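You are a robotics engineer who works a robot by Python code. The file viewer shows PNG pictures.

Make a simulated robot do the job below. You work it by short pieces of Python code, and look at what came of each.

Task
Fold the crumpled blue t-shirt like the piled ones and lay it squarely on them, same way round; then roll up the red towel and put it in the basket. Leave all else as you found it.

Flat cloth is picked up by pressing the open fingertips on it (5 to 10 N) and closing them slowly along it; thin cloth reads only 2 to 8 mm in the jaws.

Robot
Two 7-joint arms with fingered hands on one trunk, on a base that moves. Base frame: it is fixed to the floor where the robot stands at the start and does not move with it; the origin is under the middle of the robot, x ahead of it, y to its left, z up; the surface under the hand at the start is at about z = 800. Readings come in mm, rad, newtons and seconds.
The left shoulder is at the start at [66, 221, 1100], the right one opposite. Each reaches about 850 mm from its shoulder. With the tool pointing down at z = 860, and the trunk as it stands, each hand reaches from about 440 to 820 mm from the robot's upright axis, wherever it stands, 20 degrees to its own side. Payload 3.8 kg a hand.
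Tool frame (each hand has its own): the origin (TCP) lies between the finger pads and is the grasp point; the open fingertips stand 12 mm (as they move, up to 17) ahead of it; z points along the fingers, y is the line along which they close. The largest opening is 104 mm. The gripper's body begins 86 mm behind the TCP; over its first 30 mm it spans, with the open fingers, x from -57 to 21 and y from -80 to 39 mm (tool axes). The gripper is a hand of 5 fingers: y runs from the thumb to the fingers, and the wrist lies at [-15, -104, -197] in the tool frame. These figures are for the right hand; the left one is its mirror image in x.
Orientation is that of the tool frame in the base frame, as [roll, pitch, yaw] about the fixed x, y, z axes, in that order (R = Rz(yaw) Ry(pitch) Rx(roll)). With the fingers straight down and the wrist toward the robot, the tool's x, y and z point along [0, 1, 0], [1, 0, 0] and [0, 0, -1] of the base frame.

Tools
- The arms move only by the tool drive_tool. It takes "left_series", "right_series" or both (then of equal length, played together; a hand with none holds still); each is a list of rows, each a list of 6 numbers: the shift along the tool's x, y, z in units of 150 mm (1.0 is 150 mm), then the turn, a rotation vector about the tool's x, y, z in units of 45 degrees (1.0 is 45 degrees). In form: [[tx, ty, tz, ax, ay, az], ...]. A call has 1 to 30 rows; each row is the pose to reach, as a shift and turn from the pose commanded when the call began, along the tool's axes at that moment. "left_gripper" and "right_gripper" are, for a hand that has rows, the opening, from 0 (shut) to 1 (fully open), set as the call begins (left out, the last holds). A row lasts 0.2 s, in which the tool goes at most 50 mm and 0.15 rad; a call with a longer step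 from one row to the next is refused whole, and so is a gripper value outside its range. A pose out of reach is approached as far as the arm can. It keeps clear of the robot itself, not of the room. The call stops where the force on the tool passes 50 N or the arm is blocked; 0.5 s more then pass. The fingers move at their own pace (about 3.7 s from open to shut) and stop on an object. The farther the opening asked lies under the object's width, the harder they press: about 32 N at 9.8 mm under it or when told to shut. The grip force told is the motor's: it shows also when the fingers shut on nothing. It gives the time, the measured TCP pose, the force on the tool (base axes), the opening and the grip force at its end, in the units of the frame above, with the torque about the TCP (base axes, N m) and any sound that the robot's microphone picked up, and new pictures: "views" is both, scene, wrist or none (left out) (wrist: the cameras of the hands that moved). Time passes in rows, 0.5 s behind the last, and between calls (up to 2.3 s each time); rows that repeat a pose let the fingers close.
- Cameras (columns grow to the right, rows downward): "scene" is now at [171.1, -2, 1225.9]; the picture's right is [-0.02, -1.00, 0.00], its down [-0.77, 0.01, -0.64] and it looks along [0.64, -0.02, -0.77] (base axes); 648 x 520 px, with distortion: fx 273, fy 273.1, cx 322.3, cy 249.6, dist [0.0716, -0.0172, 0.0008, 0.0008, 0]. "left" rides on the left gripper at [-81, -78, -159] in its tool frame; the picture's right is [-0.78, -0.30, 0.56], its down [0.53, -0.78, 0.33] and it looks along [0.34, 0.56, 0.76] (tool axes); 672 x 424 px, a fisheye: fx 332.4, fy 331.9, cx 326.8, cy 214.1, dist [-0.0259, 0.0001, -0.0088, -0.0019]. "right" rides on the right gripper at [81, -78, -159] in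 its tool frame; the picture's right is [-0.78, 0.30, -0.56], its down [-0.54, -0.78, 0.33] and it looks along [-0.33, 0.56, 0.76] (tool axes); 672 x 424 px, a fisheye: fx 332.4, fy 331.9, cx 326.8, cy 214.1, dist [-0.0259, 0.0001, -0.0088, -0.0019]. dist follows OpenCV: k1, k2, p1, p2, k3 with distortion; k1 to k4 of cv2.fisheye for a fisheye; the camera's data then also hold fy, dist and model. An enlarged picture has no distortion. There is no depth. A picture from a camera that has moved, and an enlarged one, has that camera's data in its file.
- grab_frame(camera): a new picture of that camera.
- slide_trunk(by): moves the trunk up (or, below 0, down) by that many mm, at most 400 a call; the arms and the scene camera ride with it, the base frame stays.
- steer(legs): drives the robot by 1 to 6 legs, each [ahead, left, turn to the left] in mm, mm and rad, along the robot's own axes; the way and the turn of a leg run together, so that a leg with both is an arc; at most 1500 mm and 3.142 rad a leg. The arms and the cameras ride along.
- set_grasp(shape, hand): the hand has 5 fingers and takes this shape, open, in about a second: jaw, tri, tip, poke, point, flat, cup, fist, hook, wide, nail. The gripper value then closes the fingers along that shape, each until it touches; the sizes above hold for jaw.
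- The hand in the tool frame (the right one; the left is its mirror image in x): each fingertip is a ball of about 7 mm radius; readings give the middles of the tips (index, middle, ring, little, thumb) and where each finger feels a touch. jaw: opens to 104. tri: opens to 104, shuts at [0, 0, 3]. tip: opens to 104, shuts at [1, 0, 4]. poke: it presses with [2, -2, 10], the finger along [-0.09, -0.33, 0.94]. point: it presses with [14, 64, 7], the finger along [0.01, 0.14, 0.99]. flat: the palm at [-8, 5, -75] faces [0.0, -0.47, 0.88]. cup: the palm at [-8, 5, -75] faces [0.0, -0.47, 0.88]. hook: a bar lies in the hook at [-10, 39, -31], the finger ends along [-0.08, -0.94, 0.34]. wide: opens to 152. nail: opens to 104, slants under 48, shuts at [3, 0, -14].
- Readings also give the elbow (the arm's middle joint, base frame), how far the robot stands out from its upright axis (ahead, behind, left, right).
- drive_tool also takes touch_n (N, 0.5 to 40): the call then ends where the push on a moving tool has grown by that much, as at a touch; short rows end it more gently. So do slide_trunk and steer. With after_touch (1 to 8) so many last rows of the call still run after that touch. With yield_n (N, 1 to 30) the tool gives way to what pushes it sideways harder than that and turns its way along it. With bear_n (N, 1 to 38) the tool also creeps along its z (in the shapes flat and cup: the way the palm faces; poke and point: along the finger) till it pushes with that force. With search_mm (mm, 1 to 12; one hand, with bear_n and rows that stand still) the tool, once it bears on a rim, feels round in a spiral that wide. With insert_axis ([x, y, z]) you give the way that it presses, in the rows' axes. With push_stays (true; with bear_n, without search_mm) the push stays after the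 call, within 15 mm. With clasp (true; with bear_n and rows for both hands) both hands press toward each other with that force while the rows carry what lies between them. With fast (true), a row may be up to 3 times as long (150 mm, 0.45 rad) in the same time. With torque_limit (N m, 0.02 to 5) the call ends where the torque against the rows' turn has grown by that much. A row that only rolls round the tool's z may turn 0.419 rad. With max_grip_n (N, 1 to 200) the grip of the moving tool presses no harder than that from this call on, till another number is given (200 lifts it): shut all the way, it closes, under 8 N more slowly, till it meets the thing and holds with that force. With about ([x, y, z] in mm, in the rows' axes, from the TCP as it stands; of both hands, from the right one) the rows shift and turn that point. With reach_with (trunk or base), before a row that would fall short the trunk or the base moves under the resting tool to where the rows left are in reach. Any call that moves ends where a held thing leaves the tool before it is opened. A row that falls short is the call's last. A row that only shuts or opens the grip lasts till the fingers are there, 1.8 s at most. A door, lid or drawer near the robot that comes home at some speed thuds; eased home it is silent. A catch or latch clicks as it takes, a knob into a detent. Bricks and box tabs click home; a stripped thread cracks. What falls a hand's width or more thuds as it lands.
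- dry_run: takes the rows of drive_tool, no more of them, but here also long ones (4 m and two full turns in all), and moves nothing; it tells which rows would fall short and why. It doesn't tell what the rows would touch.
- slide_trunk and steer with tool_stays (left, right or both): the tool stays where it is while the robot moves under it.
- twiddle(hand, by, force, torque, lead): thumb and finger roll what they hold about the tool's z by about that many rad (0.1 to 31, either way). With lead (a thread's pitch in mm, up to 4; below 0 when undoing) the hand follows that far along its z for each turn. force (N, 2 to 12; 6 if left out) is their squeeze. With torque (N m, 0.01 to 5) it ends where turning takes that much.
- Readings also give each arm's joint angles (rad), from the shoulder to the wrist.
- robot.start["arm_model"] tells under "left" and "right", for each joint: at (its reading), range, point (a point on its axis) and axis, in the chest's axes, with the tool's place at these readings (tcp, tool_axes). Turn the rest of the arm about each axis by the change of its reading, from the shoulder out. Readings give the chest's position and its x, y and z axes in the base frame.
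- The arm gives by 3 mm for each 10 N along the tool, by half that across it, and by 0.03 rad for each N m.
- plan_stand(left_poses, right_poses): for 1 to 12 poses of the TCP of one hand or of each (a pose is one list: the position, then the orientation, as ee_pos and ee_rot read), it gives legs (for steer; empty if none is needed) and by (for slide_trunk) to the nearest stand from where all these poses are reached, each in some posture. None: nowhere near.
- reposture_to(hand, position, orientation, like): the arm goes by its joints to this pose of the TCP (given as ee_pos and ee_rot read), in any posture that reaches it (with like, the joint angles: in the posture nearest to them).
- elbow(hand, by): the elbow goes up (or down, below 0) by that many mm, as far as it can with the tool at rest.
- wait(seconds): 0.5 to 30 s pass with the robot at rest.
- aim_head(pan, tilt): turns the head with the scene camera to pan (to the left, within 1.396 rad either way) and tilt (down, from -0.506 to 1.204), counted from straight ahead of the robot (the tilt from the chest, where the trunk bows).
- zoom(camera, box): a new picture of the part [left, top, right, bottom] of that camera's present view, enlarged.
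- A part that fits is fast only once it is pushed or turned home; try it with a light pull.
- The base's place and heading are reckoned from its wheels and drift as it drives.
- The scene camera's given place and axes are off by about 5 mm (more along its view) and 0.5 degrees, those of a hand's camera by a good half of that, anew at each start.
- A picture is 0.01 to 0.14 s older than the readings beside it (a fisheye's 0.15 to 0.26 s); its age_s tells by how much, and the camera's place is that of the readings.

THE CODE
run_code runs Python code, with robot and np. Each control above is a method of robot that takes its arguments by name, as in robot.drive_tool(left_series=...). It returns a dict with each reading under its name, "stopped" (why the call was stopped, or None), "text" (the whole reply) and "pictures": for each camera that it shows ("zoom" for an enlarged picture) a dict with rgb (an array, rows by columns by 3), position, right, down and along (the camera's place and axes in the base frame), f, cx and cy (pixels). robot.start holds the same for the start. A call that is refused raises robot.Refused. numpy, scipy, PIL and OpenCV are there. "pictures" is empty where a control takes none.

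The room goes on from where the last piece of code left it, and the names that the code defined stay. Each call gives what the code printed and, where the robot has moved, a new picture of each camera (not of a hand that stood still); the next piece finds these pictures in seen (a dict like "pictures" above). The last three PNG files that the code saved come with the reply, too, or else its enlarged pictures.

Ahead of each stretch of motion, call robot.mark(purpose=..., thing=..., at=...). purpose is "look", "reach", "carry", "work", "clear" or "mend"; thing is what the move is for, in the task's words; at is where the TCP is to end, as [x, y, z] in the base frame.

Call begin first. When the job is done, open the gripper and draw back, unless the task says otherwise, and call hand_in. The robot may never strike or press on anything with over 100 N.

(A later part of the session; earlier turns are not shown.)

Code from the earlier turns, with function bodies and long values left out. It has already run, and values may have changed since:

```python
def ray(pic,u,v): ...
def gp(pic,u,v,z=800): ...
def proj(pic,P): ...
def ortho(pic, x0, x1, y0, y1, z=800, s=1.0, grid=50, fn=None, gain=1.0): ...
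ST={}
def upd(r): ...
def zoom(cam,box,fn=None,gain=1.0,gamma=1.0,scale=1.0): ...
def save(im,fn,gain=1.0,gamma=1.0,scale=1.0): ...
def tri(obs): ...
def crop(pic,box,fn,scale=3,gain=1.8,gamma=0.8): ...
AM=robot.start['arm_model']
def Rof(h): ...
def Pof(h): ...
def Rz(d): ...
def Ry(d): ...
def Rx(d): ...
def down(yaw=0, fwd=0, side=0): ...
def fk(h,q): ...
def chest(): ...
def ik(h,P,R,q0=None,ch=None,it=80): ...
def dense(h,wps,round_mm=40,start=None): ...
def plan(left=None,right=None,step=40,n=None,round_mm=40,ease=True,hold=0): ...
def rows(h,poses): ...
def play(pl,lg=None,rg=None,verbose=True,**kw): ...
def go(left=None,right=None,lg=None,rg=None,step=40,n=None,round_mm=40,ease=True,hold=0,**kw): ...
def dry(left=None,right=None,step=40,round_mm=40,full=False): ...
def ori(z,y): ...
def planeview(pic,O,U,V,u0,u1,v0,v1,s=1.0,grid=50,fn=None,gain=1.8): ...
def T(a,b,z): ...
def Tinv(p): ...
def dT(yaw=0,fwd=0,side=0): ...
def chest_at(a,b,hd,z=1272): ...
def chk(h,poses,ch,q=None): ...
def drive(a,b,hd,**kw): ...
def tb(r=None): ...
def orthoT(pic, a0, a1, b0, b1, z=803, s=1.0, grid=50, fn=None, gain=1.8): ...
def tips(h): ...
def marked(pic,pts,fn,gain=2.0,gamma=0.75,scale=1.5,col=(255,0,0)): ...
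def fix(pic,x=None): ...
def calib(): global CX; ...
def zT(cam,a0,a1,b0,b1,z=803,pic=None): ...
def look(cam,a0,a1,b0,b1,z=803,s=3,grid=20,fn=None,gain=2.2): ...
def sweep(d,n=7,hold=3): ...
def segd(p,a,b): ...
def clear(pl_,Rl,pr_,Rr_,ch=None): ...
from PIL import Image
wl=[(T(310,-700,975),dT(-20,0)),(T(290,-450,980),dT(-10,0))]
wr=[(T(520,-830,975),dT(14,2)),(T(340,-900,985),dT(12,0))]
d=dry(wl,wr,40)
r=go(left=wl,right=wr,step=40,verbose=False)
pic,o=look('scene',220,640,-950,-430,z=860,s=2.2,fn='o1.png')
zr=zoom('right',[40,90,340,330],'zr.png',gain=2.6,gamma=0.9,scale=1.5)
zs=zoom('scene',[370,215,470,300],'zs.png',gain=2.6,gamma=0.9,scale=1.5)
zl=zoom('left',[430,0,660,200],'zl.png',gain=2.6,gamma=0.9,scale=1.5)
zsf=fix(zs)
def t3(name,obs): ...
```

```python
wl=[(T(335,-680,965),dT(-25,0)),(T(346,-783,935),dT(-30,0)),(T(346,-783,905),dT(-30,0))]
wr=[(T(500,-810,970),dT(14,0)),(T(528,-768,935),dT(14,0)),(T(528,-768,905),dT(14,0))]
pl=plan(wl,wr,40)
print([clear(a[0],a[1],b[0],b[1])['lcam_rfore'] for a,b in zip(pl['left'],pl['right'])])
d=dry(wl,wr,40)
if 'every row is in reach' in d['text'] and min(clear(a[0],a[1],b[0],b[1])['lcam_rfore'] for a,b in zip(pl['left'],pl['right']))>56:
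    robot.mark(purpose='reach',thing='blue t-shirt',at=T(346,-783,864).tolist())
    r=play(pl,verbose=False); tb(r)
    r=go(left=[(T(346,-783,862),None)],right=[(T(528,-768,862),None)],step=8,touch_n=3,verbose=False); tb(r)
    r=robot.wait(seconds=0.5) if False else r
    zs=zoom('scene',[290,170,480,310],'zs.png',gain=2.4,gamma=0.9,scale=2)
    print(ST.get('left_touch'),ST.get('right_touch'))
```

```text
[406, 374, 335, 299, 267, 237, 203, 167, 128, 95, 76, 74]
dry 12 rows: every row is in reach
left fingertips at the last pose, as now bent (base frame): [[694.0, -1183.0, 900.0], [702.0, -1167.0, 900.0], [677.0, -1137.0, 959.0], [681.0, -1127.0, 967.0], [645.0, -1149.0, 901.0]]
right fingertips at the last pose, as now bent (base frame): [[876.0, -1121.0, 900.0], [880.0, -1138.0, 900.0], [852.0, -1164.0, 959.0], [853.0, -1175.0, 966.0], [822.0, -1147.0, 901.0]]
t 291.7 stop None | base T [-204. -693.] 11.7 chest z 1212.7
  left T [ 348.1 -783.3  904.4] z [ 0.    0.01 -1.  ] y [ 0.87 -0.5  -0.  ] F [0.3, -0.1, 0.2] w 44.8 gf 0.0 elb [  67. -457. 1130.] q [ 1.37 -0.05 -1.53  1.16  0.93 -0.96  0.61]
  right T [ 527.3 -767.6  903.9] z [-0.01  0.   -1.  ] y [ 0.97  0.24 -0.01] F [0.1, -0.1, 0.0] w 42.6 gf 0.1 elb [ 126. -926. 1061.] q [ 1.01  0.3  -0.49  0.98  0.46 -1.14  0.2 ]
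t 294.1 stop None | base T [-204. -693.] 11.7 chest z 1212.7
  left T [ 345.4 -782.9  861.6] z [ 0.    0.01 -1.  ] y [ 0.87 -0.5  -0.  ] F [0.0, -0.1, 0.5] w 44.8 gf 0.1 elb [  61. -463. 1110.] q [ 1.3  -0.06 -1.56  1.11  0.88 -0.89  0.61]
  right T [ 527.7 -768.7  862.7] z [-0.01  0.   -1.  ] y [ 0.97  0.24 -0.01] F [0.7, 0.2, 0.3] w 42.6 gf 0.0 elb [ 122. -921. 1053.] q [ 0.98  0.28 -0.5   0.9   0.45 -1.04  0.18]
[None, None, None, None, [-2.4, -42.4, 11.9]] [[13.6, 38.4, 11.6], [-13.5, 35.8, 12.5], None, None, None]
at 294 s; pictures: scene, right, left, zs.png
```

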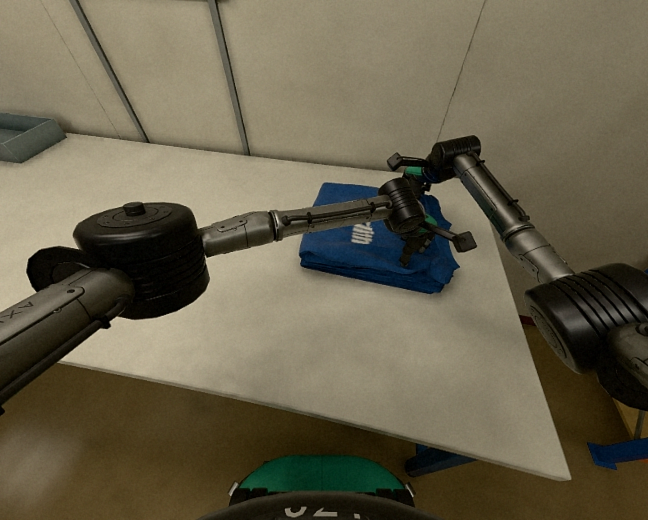

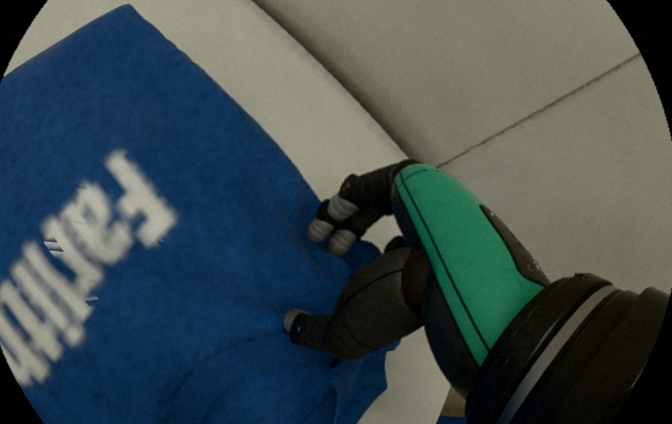

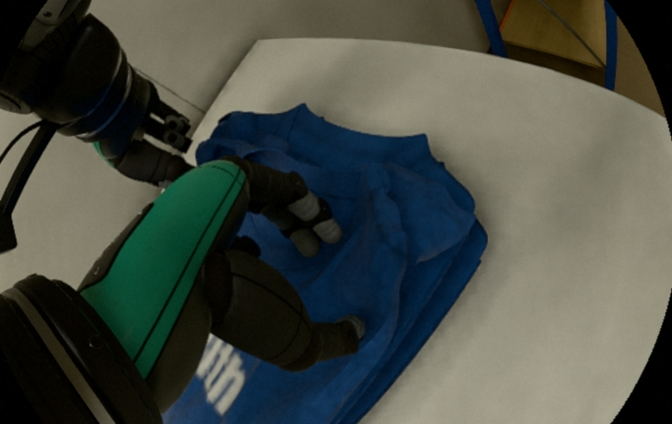

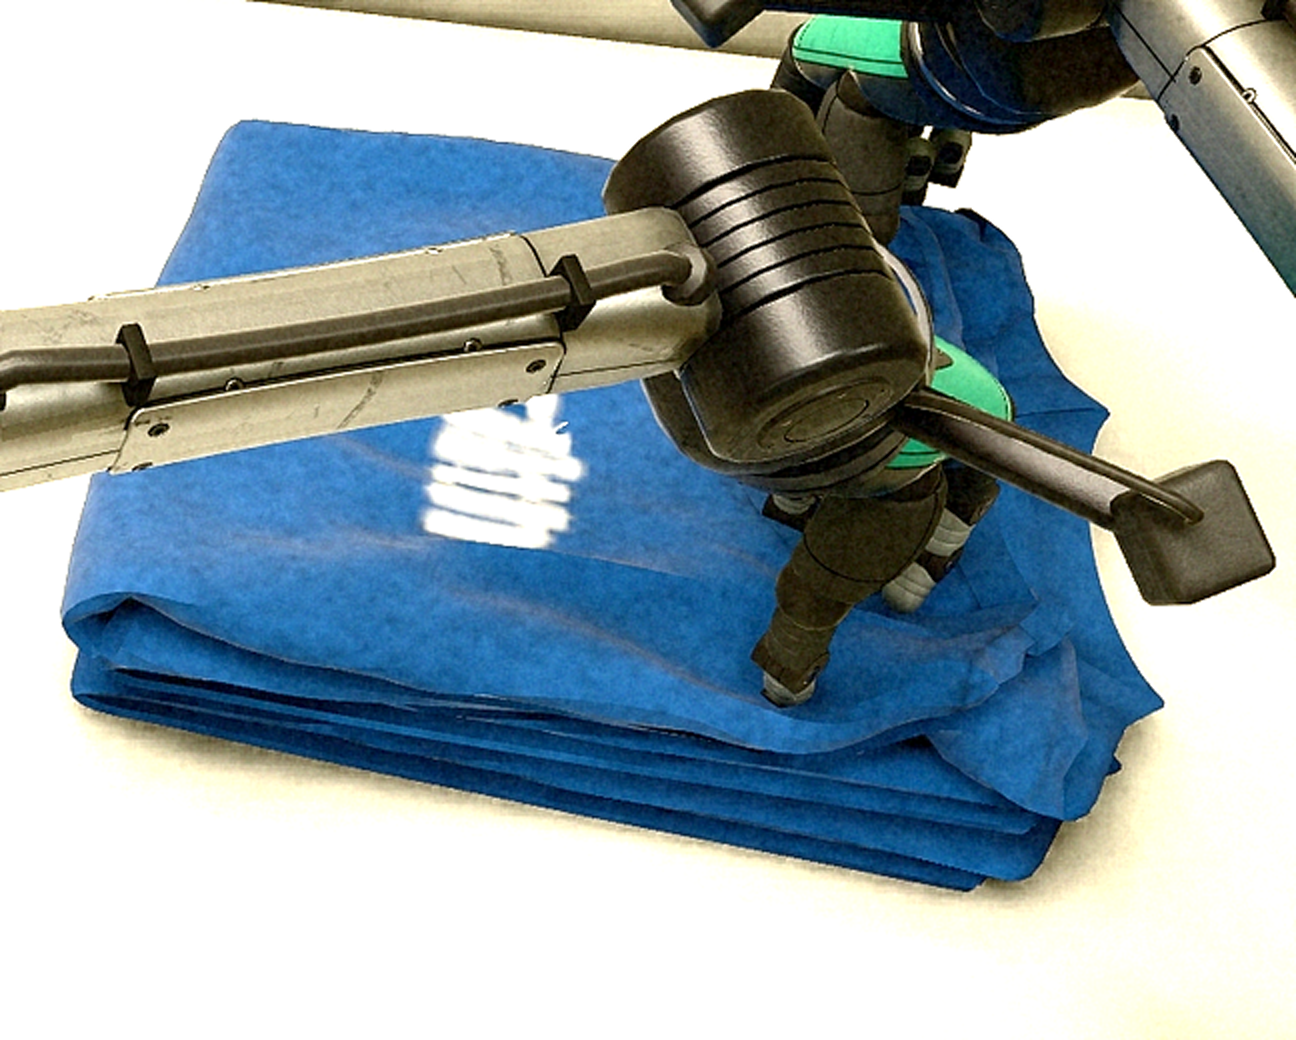

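```python
robot.mark(purpose='work',thing='blue t-shirt',at=T(338,-812,859).tolist())
r=go(left=[(T(345,-786,859),None),(T(338,-812,859),None)],right=[(T(528,-772,859),None),(T(527,-798,859),None)],lg=0.48,rg=0.42,n=8,round_mm=3,touch_n=6,verbose=False); tb(r)
pic,o=look('scene',220,640,-950,-430,z=860,s=2.2,fn='o1.png')
zs=zoom('scene',[290,170,480,310],'zs.png',gain=2.4,gamma=0.9,scale=2)
```

```text
t 296.2 stop None | base T [-204. -693.] 11.7 chest z 1212.7
  left T [ 338.2 -811.4  859. ] z [ 0.    0.01 -1.  ] y [ 0.87 -0.5  -0.  ] F [-0.2, 0.9, 0.6] w 50.2 gf 0.0 elb [  60. -487. 1108.] q [ 1.28 -0.15 -1.56  1.05  0.85 -0.9   0.64]
  right T [ 527.8 -797.6  859.3] z [-0.01  0.   -1.  ] y [ 0.97  0.24 -0.01] F [-0.1, 1.5, 1.5] w 42.6 gf 0.1 elb [ 117. -937. 1048.] q [ 0.95  0.33 -0.47  0.93  0.49 -1.04  0.13]
at 296 s; pictures: scene, right, left, o1.png, zs.png
```

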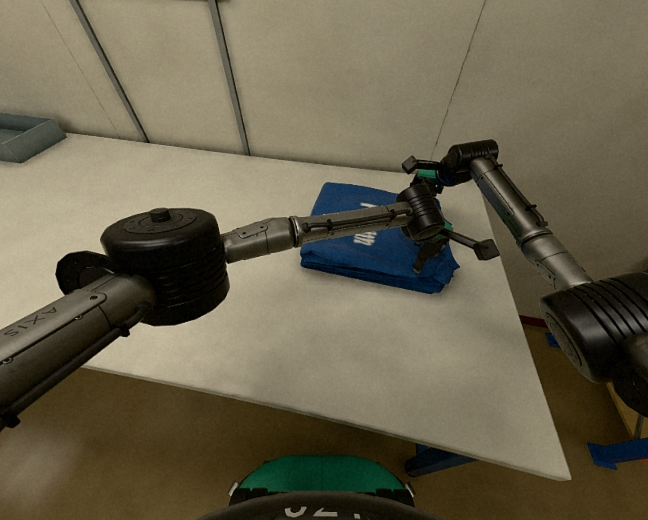

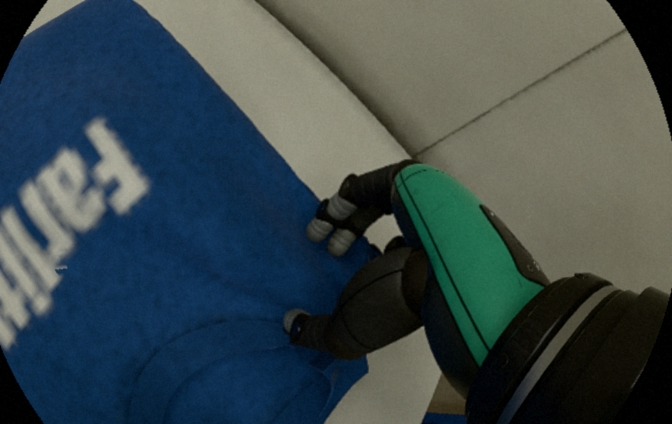

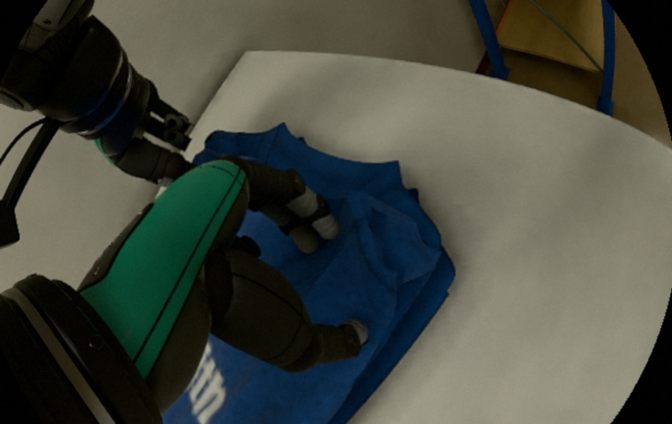

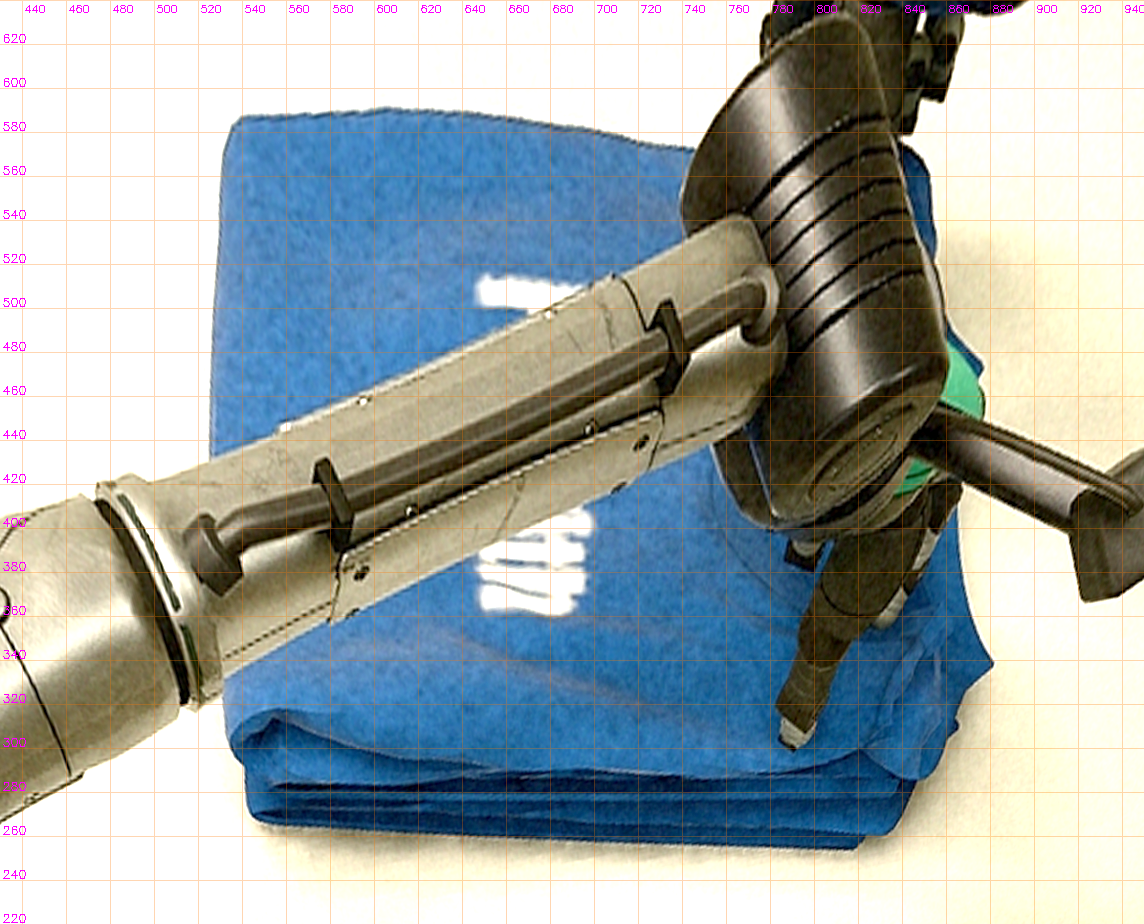

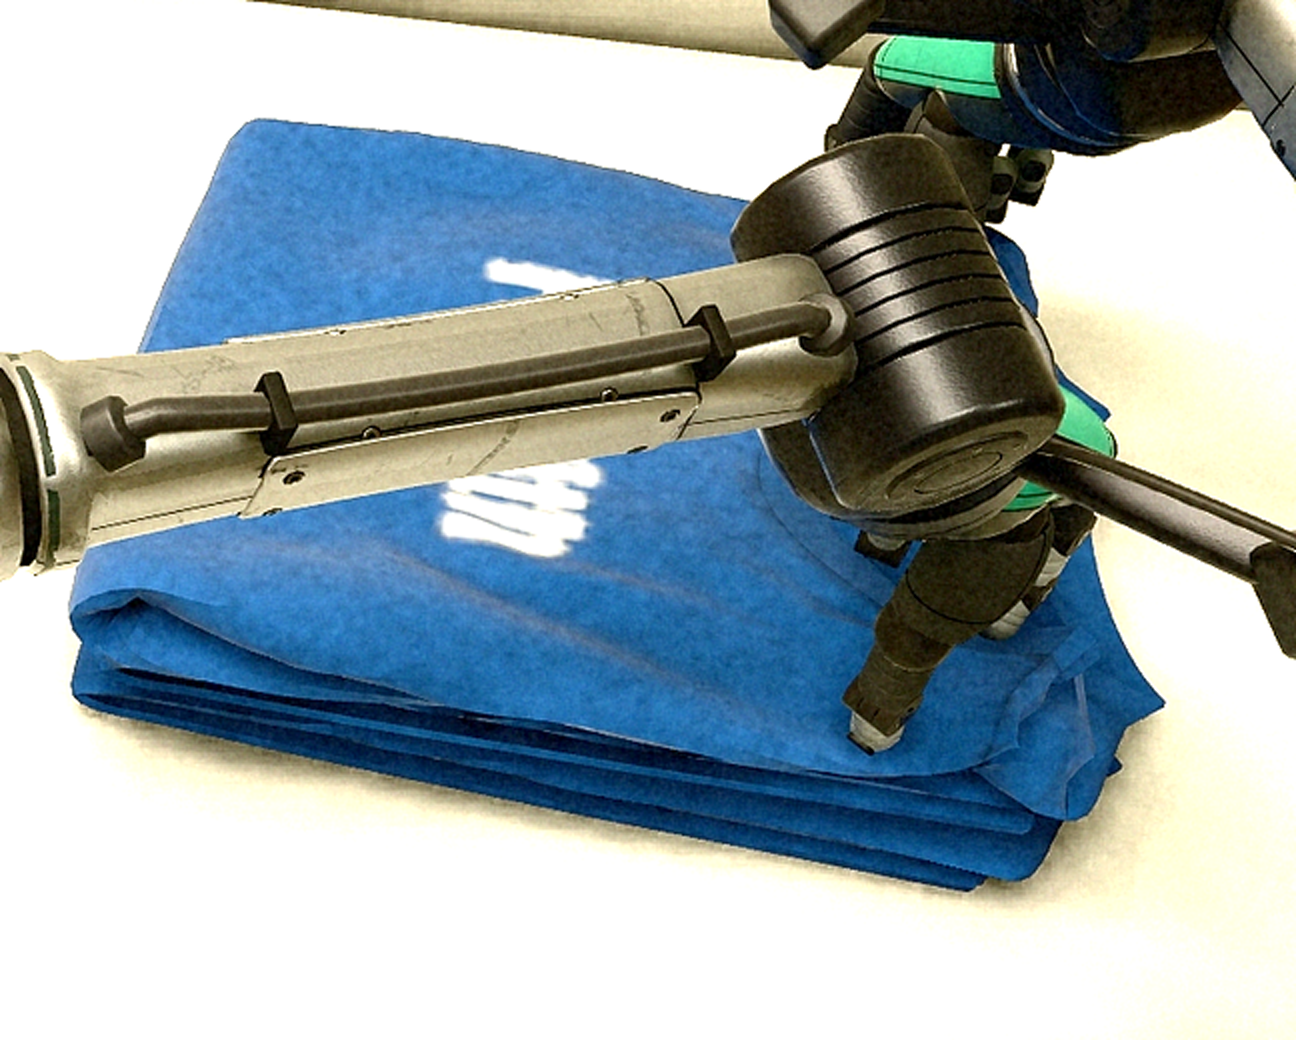

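```python
print(clear(T(337,-835,860),dT(-34,0),T(527,-820,859),dT(14,0)), clear(T(337,-838,900),dT(-34,0),T(527,-824,900),dT(14,0)))
robot.mark(purpose='work',thing='blue t-shirt',at=T(337,-834,860).tolist())
r=go(left=[(T(337,-834,859.5),dT(-33,0))],right=[(T(527,-820,859),None)],n=6,touch_n=6,verbose=False); tb(r)
robot.mark(purpose='clear',thing='blue t-shirt',at=T(290,-450,980).tolist())
wl=[(T(336,-835,935),dT(-33,0)),(T(310,-700,975),dT(-22,0)),(T(290,-450,980),dT(-10,0))]
wr=[(T(527,-824,935),dT(14,0)),(T(500,-850,975),dT(14,0)),(T(340,-900,985),dT(12,0))]
pl=plan(wl,wr,40,round_mm=20)
cl=[clear(a[0],a[1],b[0],b[1])['lcam_rfore'] for a,b in zip(pl['left'],pl['right'])]; print(cl)
if min(cl)>53:
    r=play(pl,verbose=False); tb(r)
pic,o=look('scene',220,640,-950,-430,z=860,s=2.2,fn='o1.png')
zs=zoom('scene',[290,170,480,310],'zs.png',gain=2.4,gamma=0.9,scale=2)
zr=zoom('right',[0,0,340,330],'zr.png',gain=2.6,gamma=0.9,scale=1.5)
```

```text
{'lcam_rfore': 68, 'lwrist_rfore': 146, 'rcam_lfore': 177, 'lcam_relb': 149} {'lcam_rfore': 70, 'lwrist_rfore': 151, 'rcam_lfore': 177, 'lcam_relb': 147}
t 298.2 stop None | base T [-204. -693.] 11.7 chest z 1212.7
  left T [ 336.9 -834.   860.6] z [ 0. -0. -1.] y [ 0.84 -0.54  0.  ] F [-0.1, 0.4, 0.5] w 50.5 gf 0.1 elb [  57. -507. 1108.] q [ 1.28 -0.22 -1.55  0.97  0.88 -0.87  0.57]
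  right T [ 526.5 -820.8  858.9] z [-0.01  0.   -1.  ] y [ 0.97  0.24 -0.01] F [-0.5, 0.9, 1.3] w 43.7 gf 0.1 elb [ 113. -951. 1046.] q [ 0.92  0.37 -0.45  0.96  0.52 -1.04  0.1 ]
[68, 71, 86, 120, 155, 190, 224, 256, 285, 314, 346, 382, 411, 424]
t 301.6 stop None | base T [-204. -693.] 11.7 chest z 1213.3
  left T [ 291.3 -450.   979.8] z [ 0. -0. -1.] y [ 0.98 -0.18  0.  ] F [0.1, -0.4, 0.1] w 50.5 gf 0.1 elb [ -72. -218. 1165.] q [ 1.38  0.94 -1.35  1.9   1.05 -1.08  0.64]
  right T [ 340.5 -900.3  984.9] z [ 0.  0. -1.] y [0.98 0.21 0.  ] F [0.2, -0.1, 0.1] w 42.9 gf 0.0 elb [-1.000e+00 -1.098e+03  1.029e+03] q [ 0.36  0.83 -0.06  2.07  0.74 -1.51  0.39]
at 302 s; pictures: scene, right, left, o1.png, zs.png, zr.png
```

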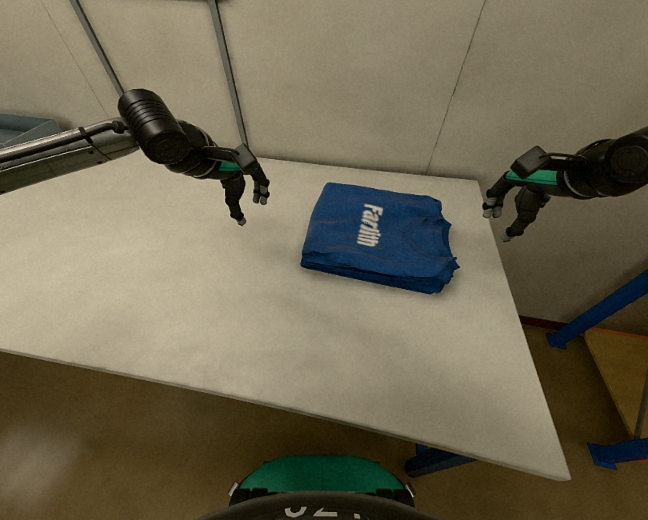

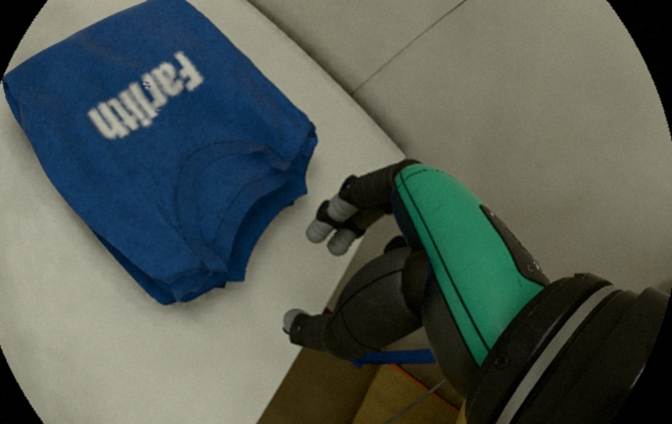

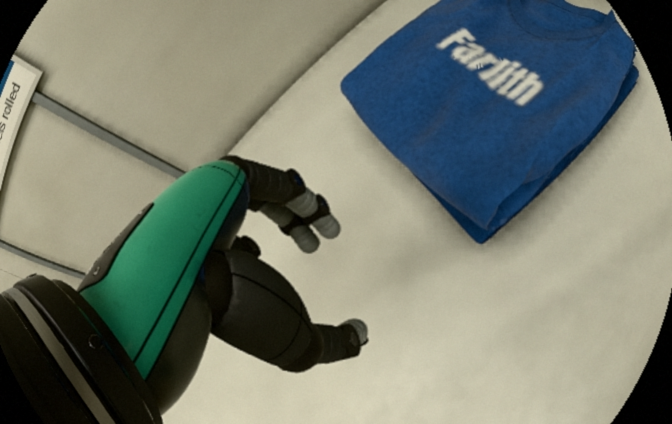

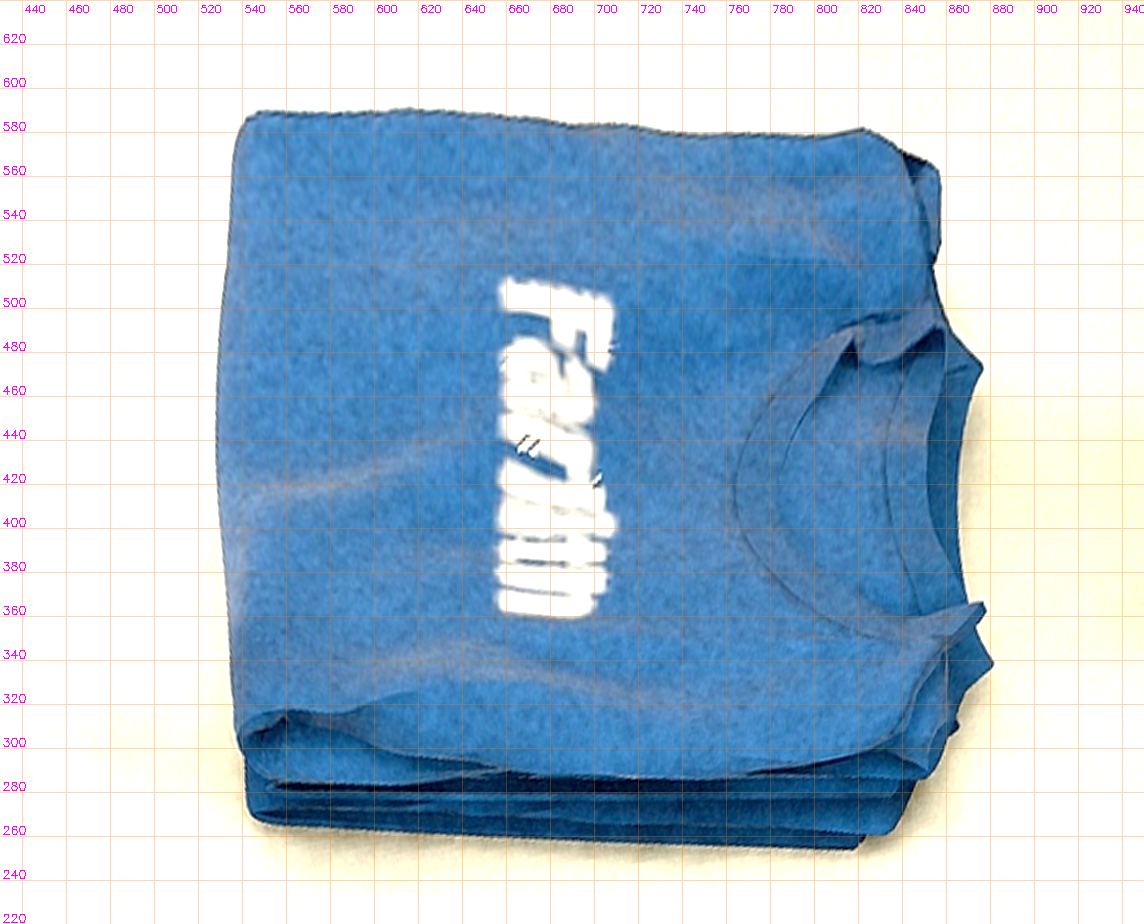

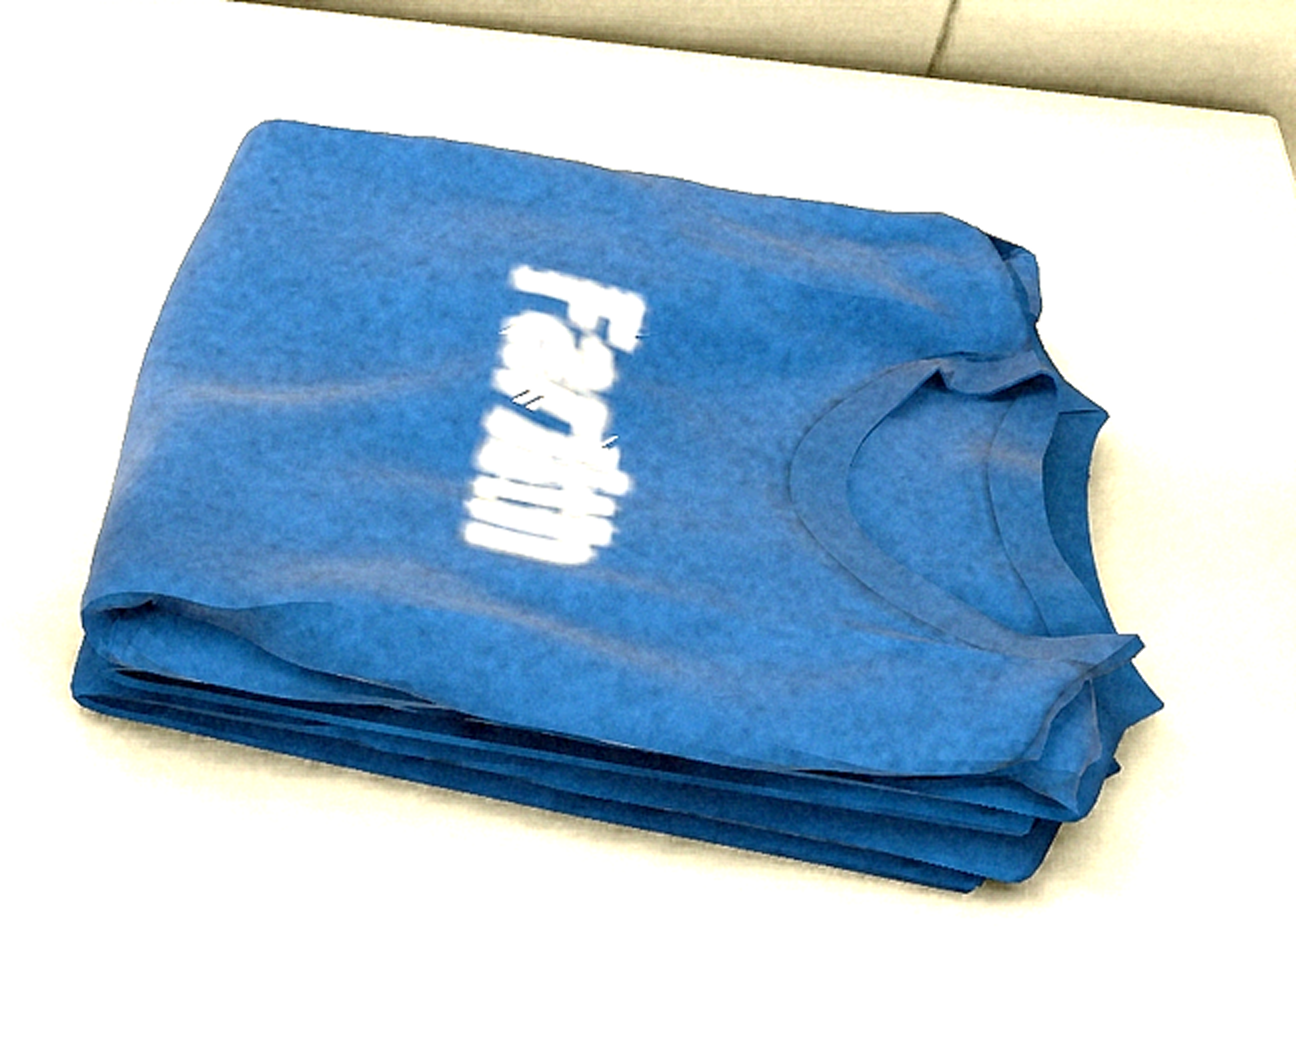

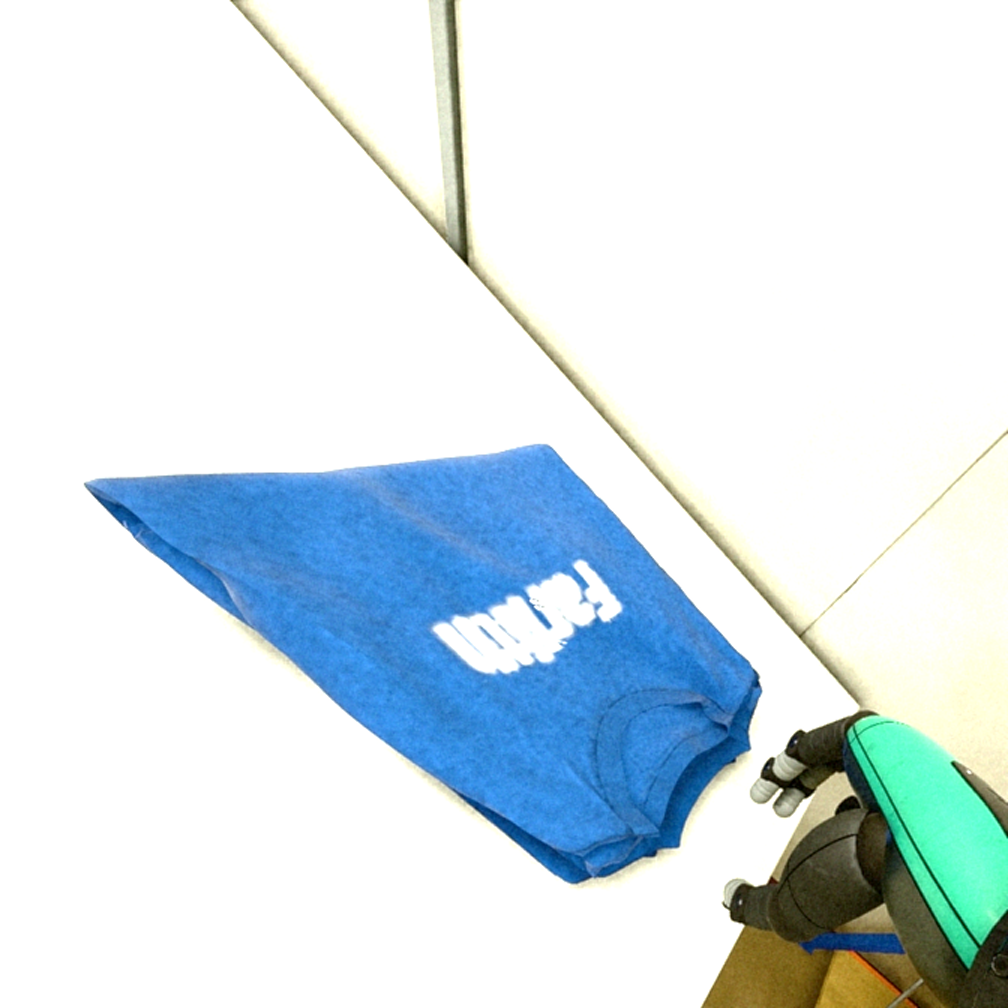

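```python
p0=fix(robot.start['pictures']['scene'])
save(p0['rgb'],'s0.png',1.5,0.85,2)
o=orthoT(p0,-50,850,400,1050,z=802,s=1.4,grid=50,fn='o0.png')
print(p0['position'])
```

```text
[ 173.43500711   -2.06205585 1218.28973339]
at 302 s; pictures: s0.png, o0.png
```

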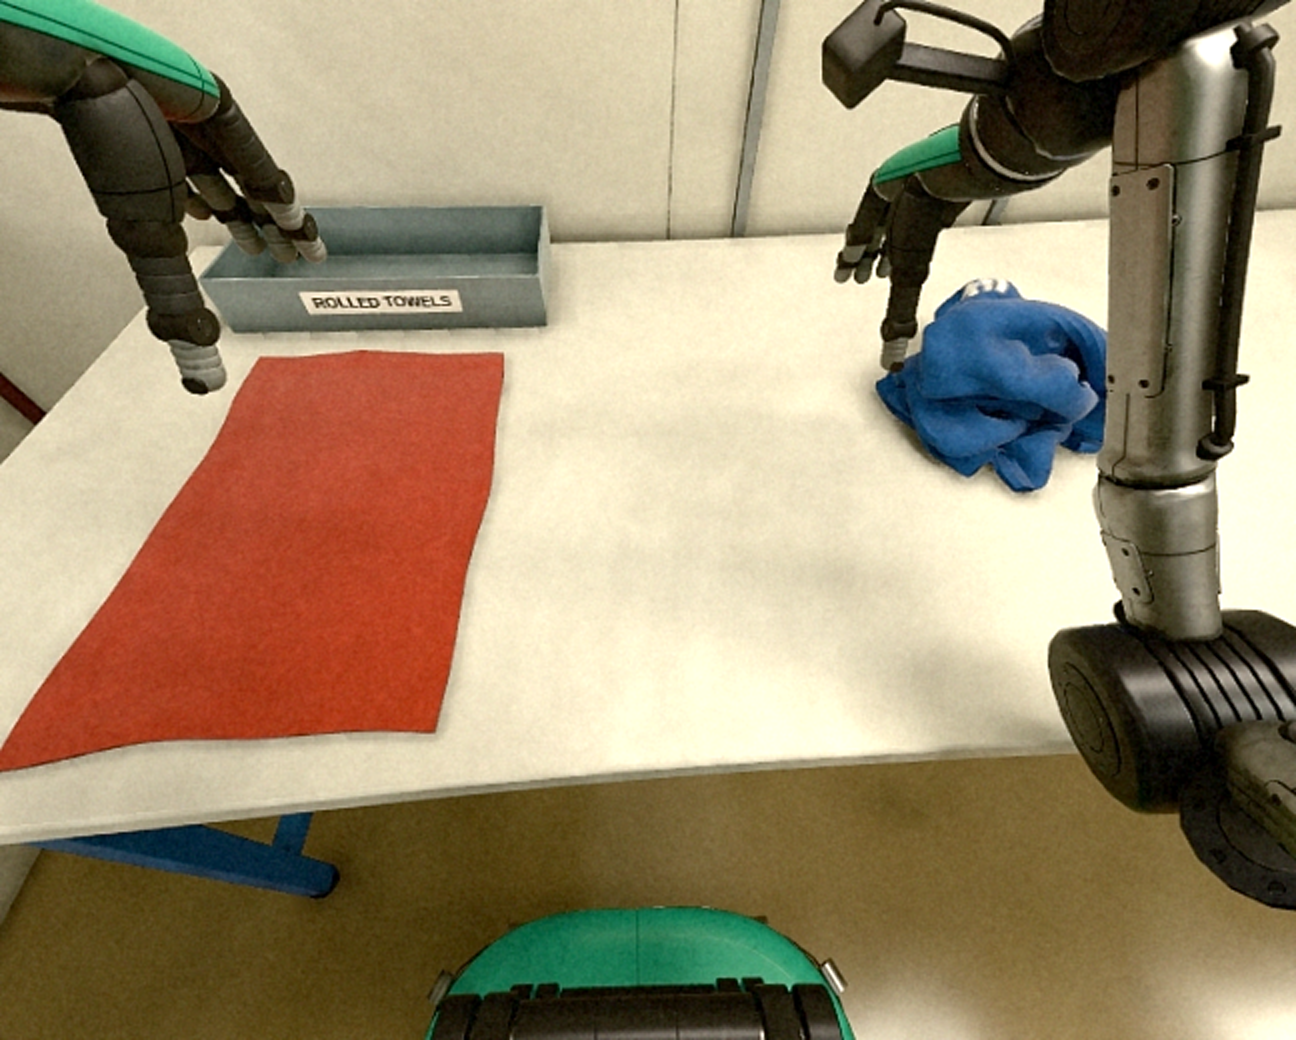

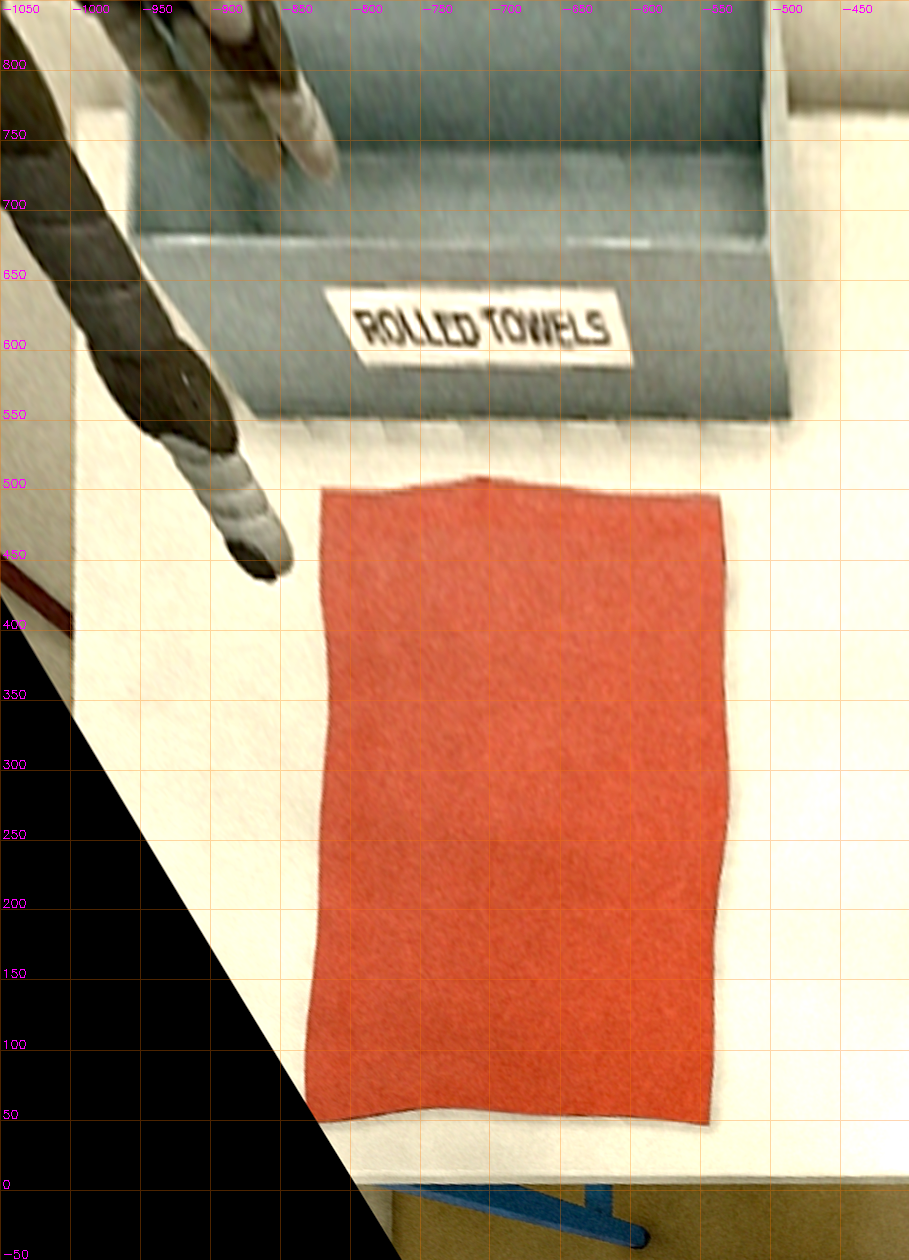

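```python
print(np.round(AM['right']['range'],2)); print(np.round(AM['left']['range'],2))
for A in (-480,-420):
  for cz in (1213,):
    ch=chest_at(A,683,0,cz); print('base',A,cz)
    q=np.array([0.6,0.6,-0.3,1.7,0.6,-1.2,0.3])
    chk('right',[(T(60,600,812),dT(12,0)),(T(60,600,812),dT(12,35)),(T(150,600,830),dT(12,-30)),(T(10,590,790),dT(15,20)),(T(200,590,810),dT(15,20)),(T(420,590,820),dT(15,20))],ch,q)
robot.mark(purpose='look',thing='red towel',at=T(290,-450,980).tolist())
r=robot.aim_head(pan=1.39,tilt=0.7); upd(r)
save(r['pictures']['scene']['rgb'],'s1.png',1.6,0.85,2)
```

```text
[[-1.15  2.97]
 [-0.4   2.57]
 [-2.57  2.57]
 [ 0.03  2.51]
 [-2.86  2.86]
 [-2.01  2.01]
 [-3.    3.  ]]
[[-1.15  2.97]
 [-0.4   2.57]
 [-2.57  2.57]
 [ 0.03  2.51]
 [-2.86  2.86]
 [-2.01  2.01]
 [-3.    3.  ]]
base -480 1213
  r [ 60. 600. 812.] [ 0.51  0.35 -0.64  1.67  0.25 -1.21  0.46] err 0 0.0 elb [-307.  378.  963.] wr [ -39.  564. 1009.]
  r [ 60. 600. 812.] [ 0.1   0.34 -0.51  1.78 -0.45 -0.49  0.79] err 0 0.0 elb [-416.  379.  929.] wr [-131.  544.  914.]
  r [150. 600. 830.] [ 1.29 -0.09 -0.74  0.3   0.63 -1.3   0.09] err 11 0.01 elb [-166.  509. 1124.] wr [ 147.  585. 1055.]
  r [ 10. 590. 790.] [ 0.21  0.6  -0.72  1.91 -0.12 -0.76  0.79] err 0 0.0 elb [-391.  313.  962.] wr [-146.  533.  940.]
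  r [200. 590. 810.] [ 0.79  0.34 -0.83  1.16  0.27 -0.57  0.52] err 0 0.0 elb [-247.  384. 1005.] wr [ 44. 533. 960.]
  r [420. 590. 820.] [ 1.32 -0.01 -1.77  0.17  1.77 -0.13 -0.1 ] err 120 0.08 elb [-170.  495. 1105.] wr [136. 526. 988.]
base -420 1213
  r [ 60. 600. 812.] [ 0.35  0.42 -0.64  1.9   0.19 -1.26  0.53] err 0 0.0 elb [-289.  358.  951.] wr [ -39.  564. 1009.]
  r [ 60. 600. 812.] [-0.08  0.4  -0.52  1.96 -0.59 -0.52  0.9 ] err 0 0.0 elb [-405.  362.  934.] wr [-131.  544.  914.]
  r [150. 600. 830.] [ 1.    0.11 -0.71  0.95  0.57 -1.54  0.27] err 0 0.0 elb [-138.  449. 1048.] wr [ 161.  587. 1053.]
  r [ 10. 590. 790.] [ 0.01  0.64 -0.67  2.08 -0.25 -0.78  0.84] err 0 0.0 elb [-380.  303.  963.] wr [-146.  533.  940.]
  r [200. 590. 810.] [ 0.59  0.44 -0.76  1.48  0.15 -0.68  0.59] err 0 0.0 elb [-234.  357.  979.] wr [ 44. 533. 960.]
  r [420. 590. 820.] [ 1.28 -0.04 -1.61  0.12  1.77 -0.17 -0.26] err 69 0.04 elb [-114.  504. 1100.] wr [191. 530. 976.]
at 303 s; pictures: scene, s1.png
```

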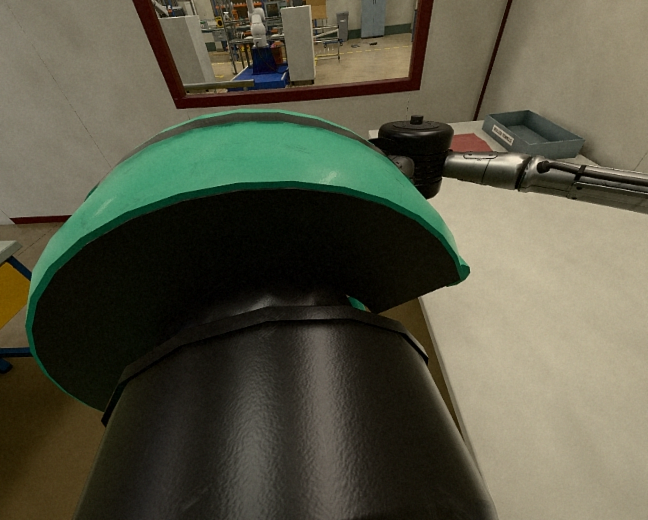

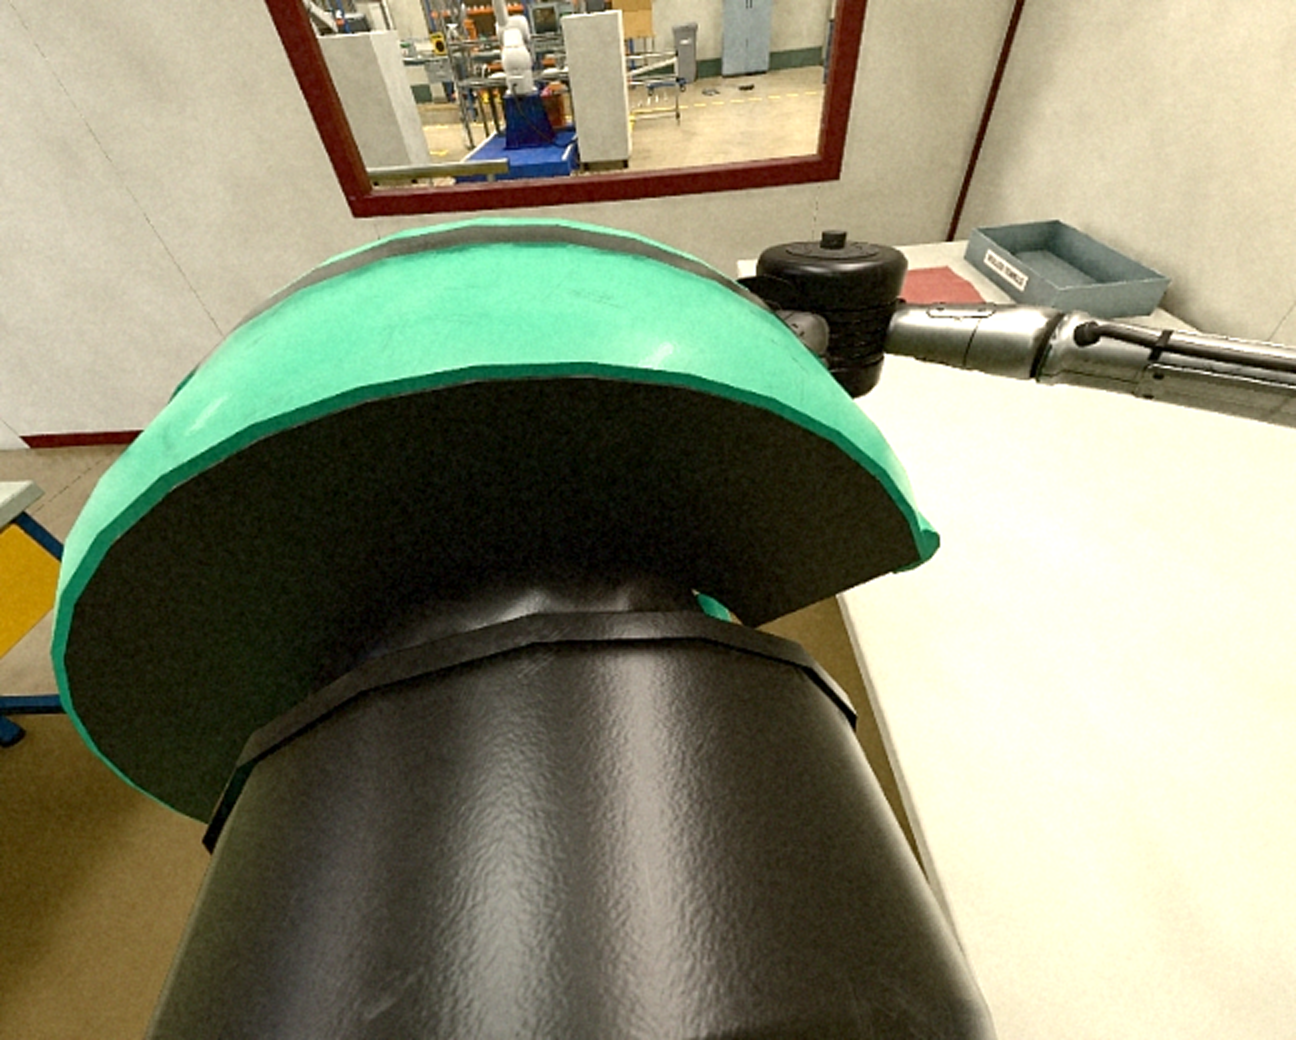

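```python
p=fix(r['pictures']['scene'])
for nm,u,v,z in [('bench corner',20,245,800),('foot',5,370,0),('bar',30,352,120),('wall base',15,223,0),('wall base2',70,220,0)]:
    print(nm,Tinv(gp(p,u,v,z)).round())
print(ST['stands out'])
```

```text
bench corner [-1235.    93.   800.]
foot [-1956.    64.     0.]
bar [-1750.    93.   120.]
wall base [-3128.  1431.     0.]
wall base2 [-2632.  1442.    -0.]
[600.0, 380.0, 510.0, 520.0]
at 303 s; pictures: none, as the robot has not moved
```

```python
robot.mark(purpose='reach',thing='red towel',at=T(60,600,812).tolist())
r=robot.aim_head(pan=0,tilt=0.8); upd(r)
r=drive(-420,675,0)
pic,o=look('scene',-30,780,440,1020,z=802,s=1.4,grid=50,fn='o1.png',gain=1.6)
save(robot.grab_frame(camera='scene')['pictures']['scene']['rgb'],'s1.png',1.5,0.85,2)
```

```text
t 313.5 stop None | base T [-415.  686.] -0.2 chest z 1213.2
  left T [115.7 824.4 980. ] z [ 0. -0. -1.] y [ 0.93 -0.37  0.  ] F [-0.2, -0.4, 0.1] w 50.5 gf 0.1 elb [-194. 1124. 1165.] q [ 1.38  0.94 -1.35  1.9   1.05 -1.08  0.64]
  right T [ 73.6 373.9 984.2] z [ 0.  0. -1.] y [1.   0.01 0.  ] F [-0.1, -0.2, -0.1] w 42.9 gf 0.0 elb [-301.  249. 1029.] q [ 0.36  0.83 -0.06  2.06  0.74 -1.51  0.39]
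at 314 s; pictures: scene, right, left, o1.png, s1.png
```

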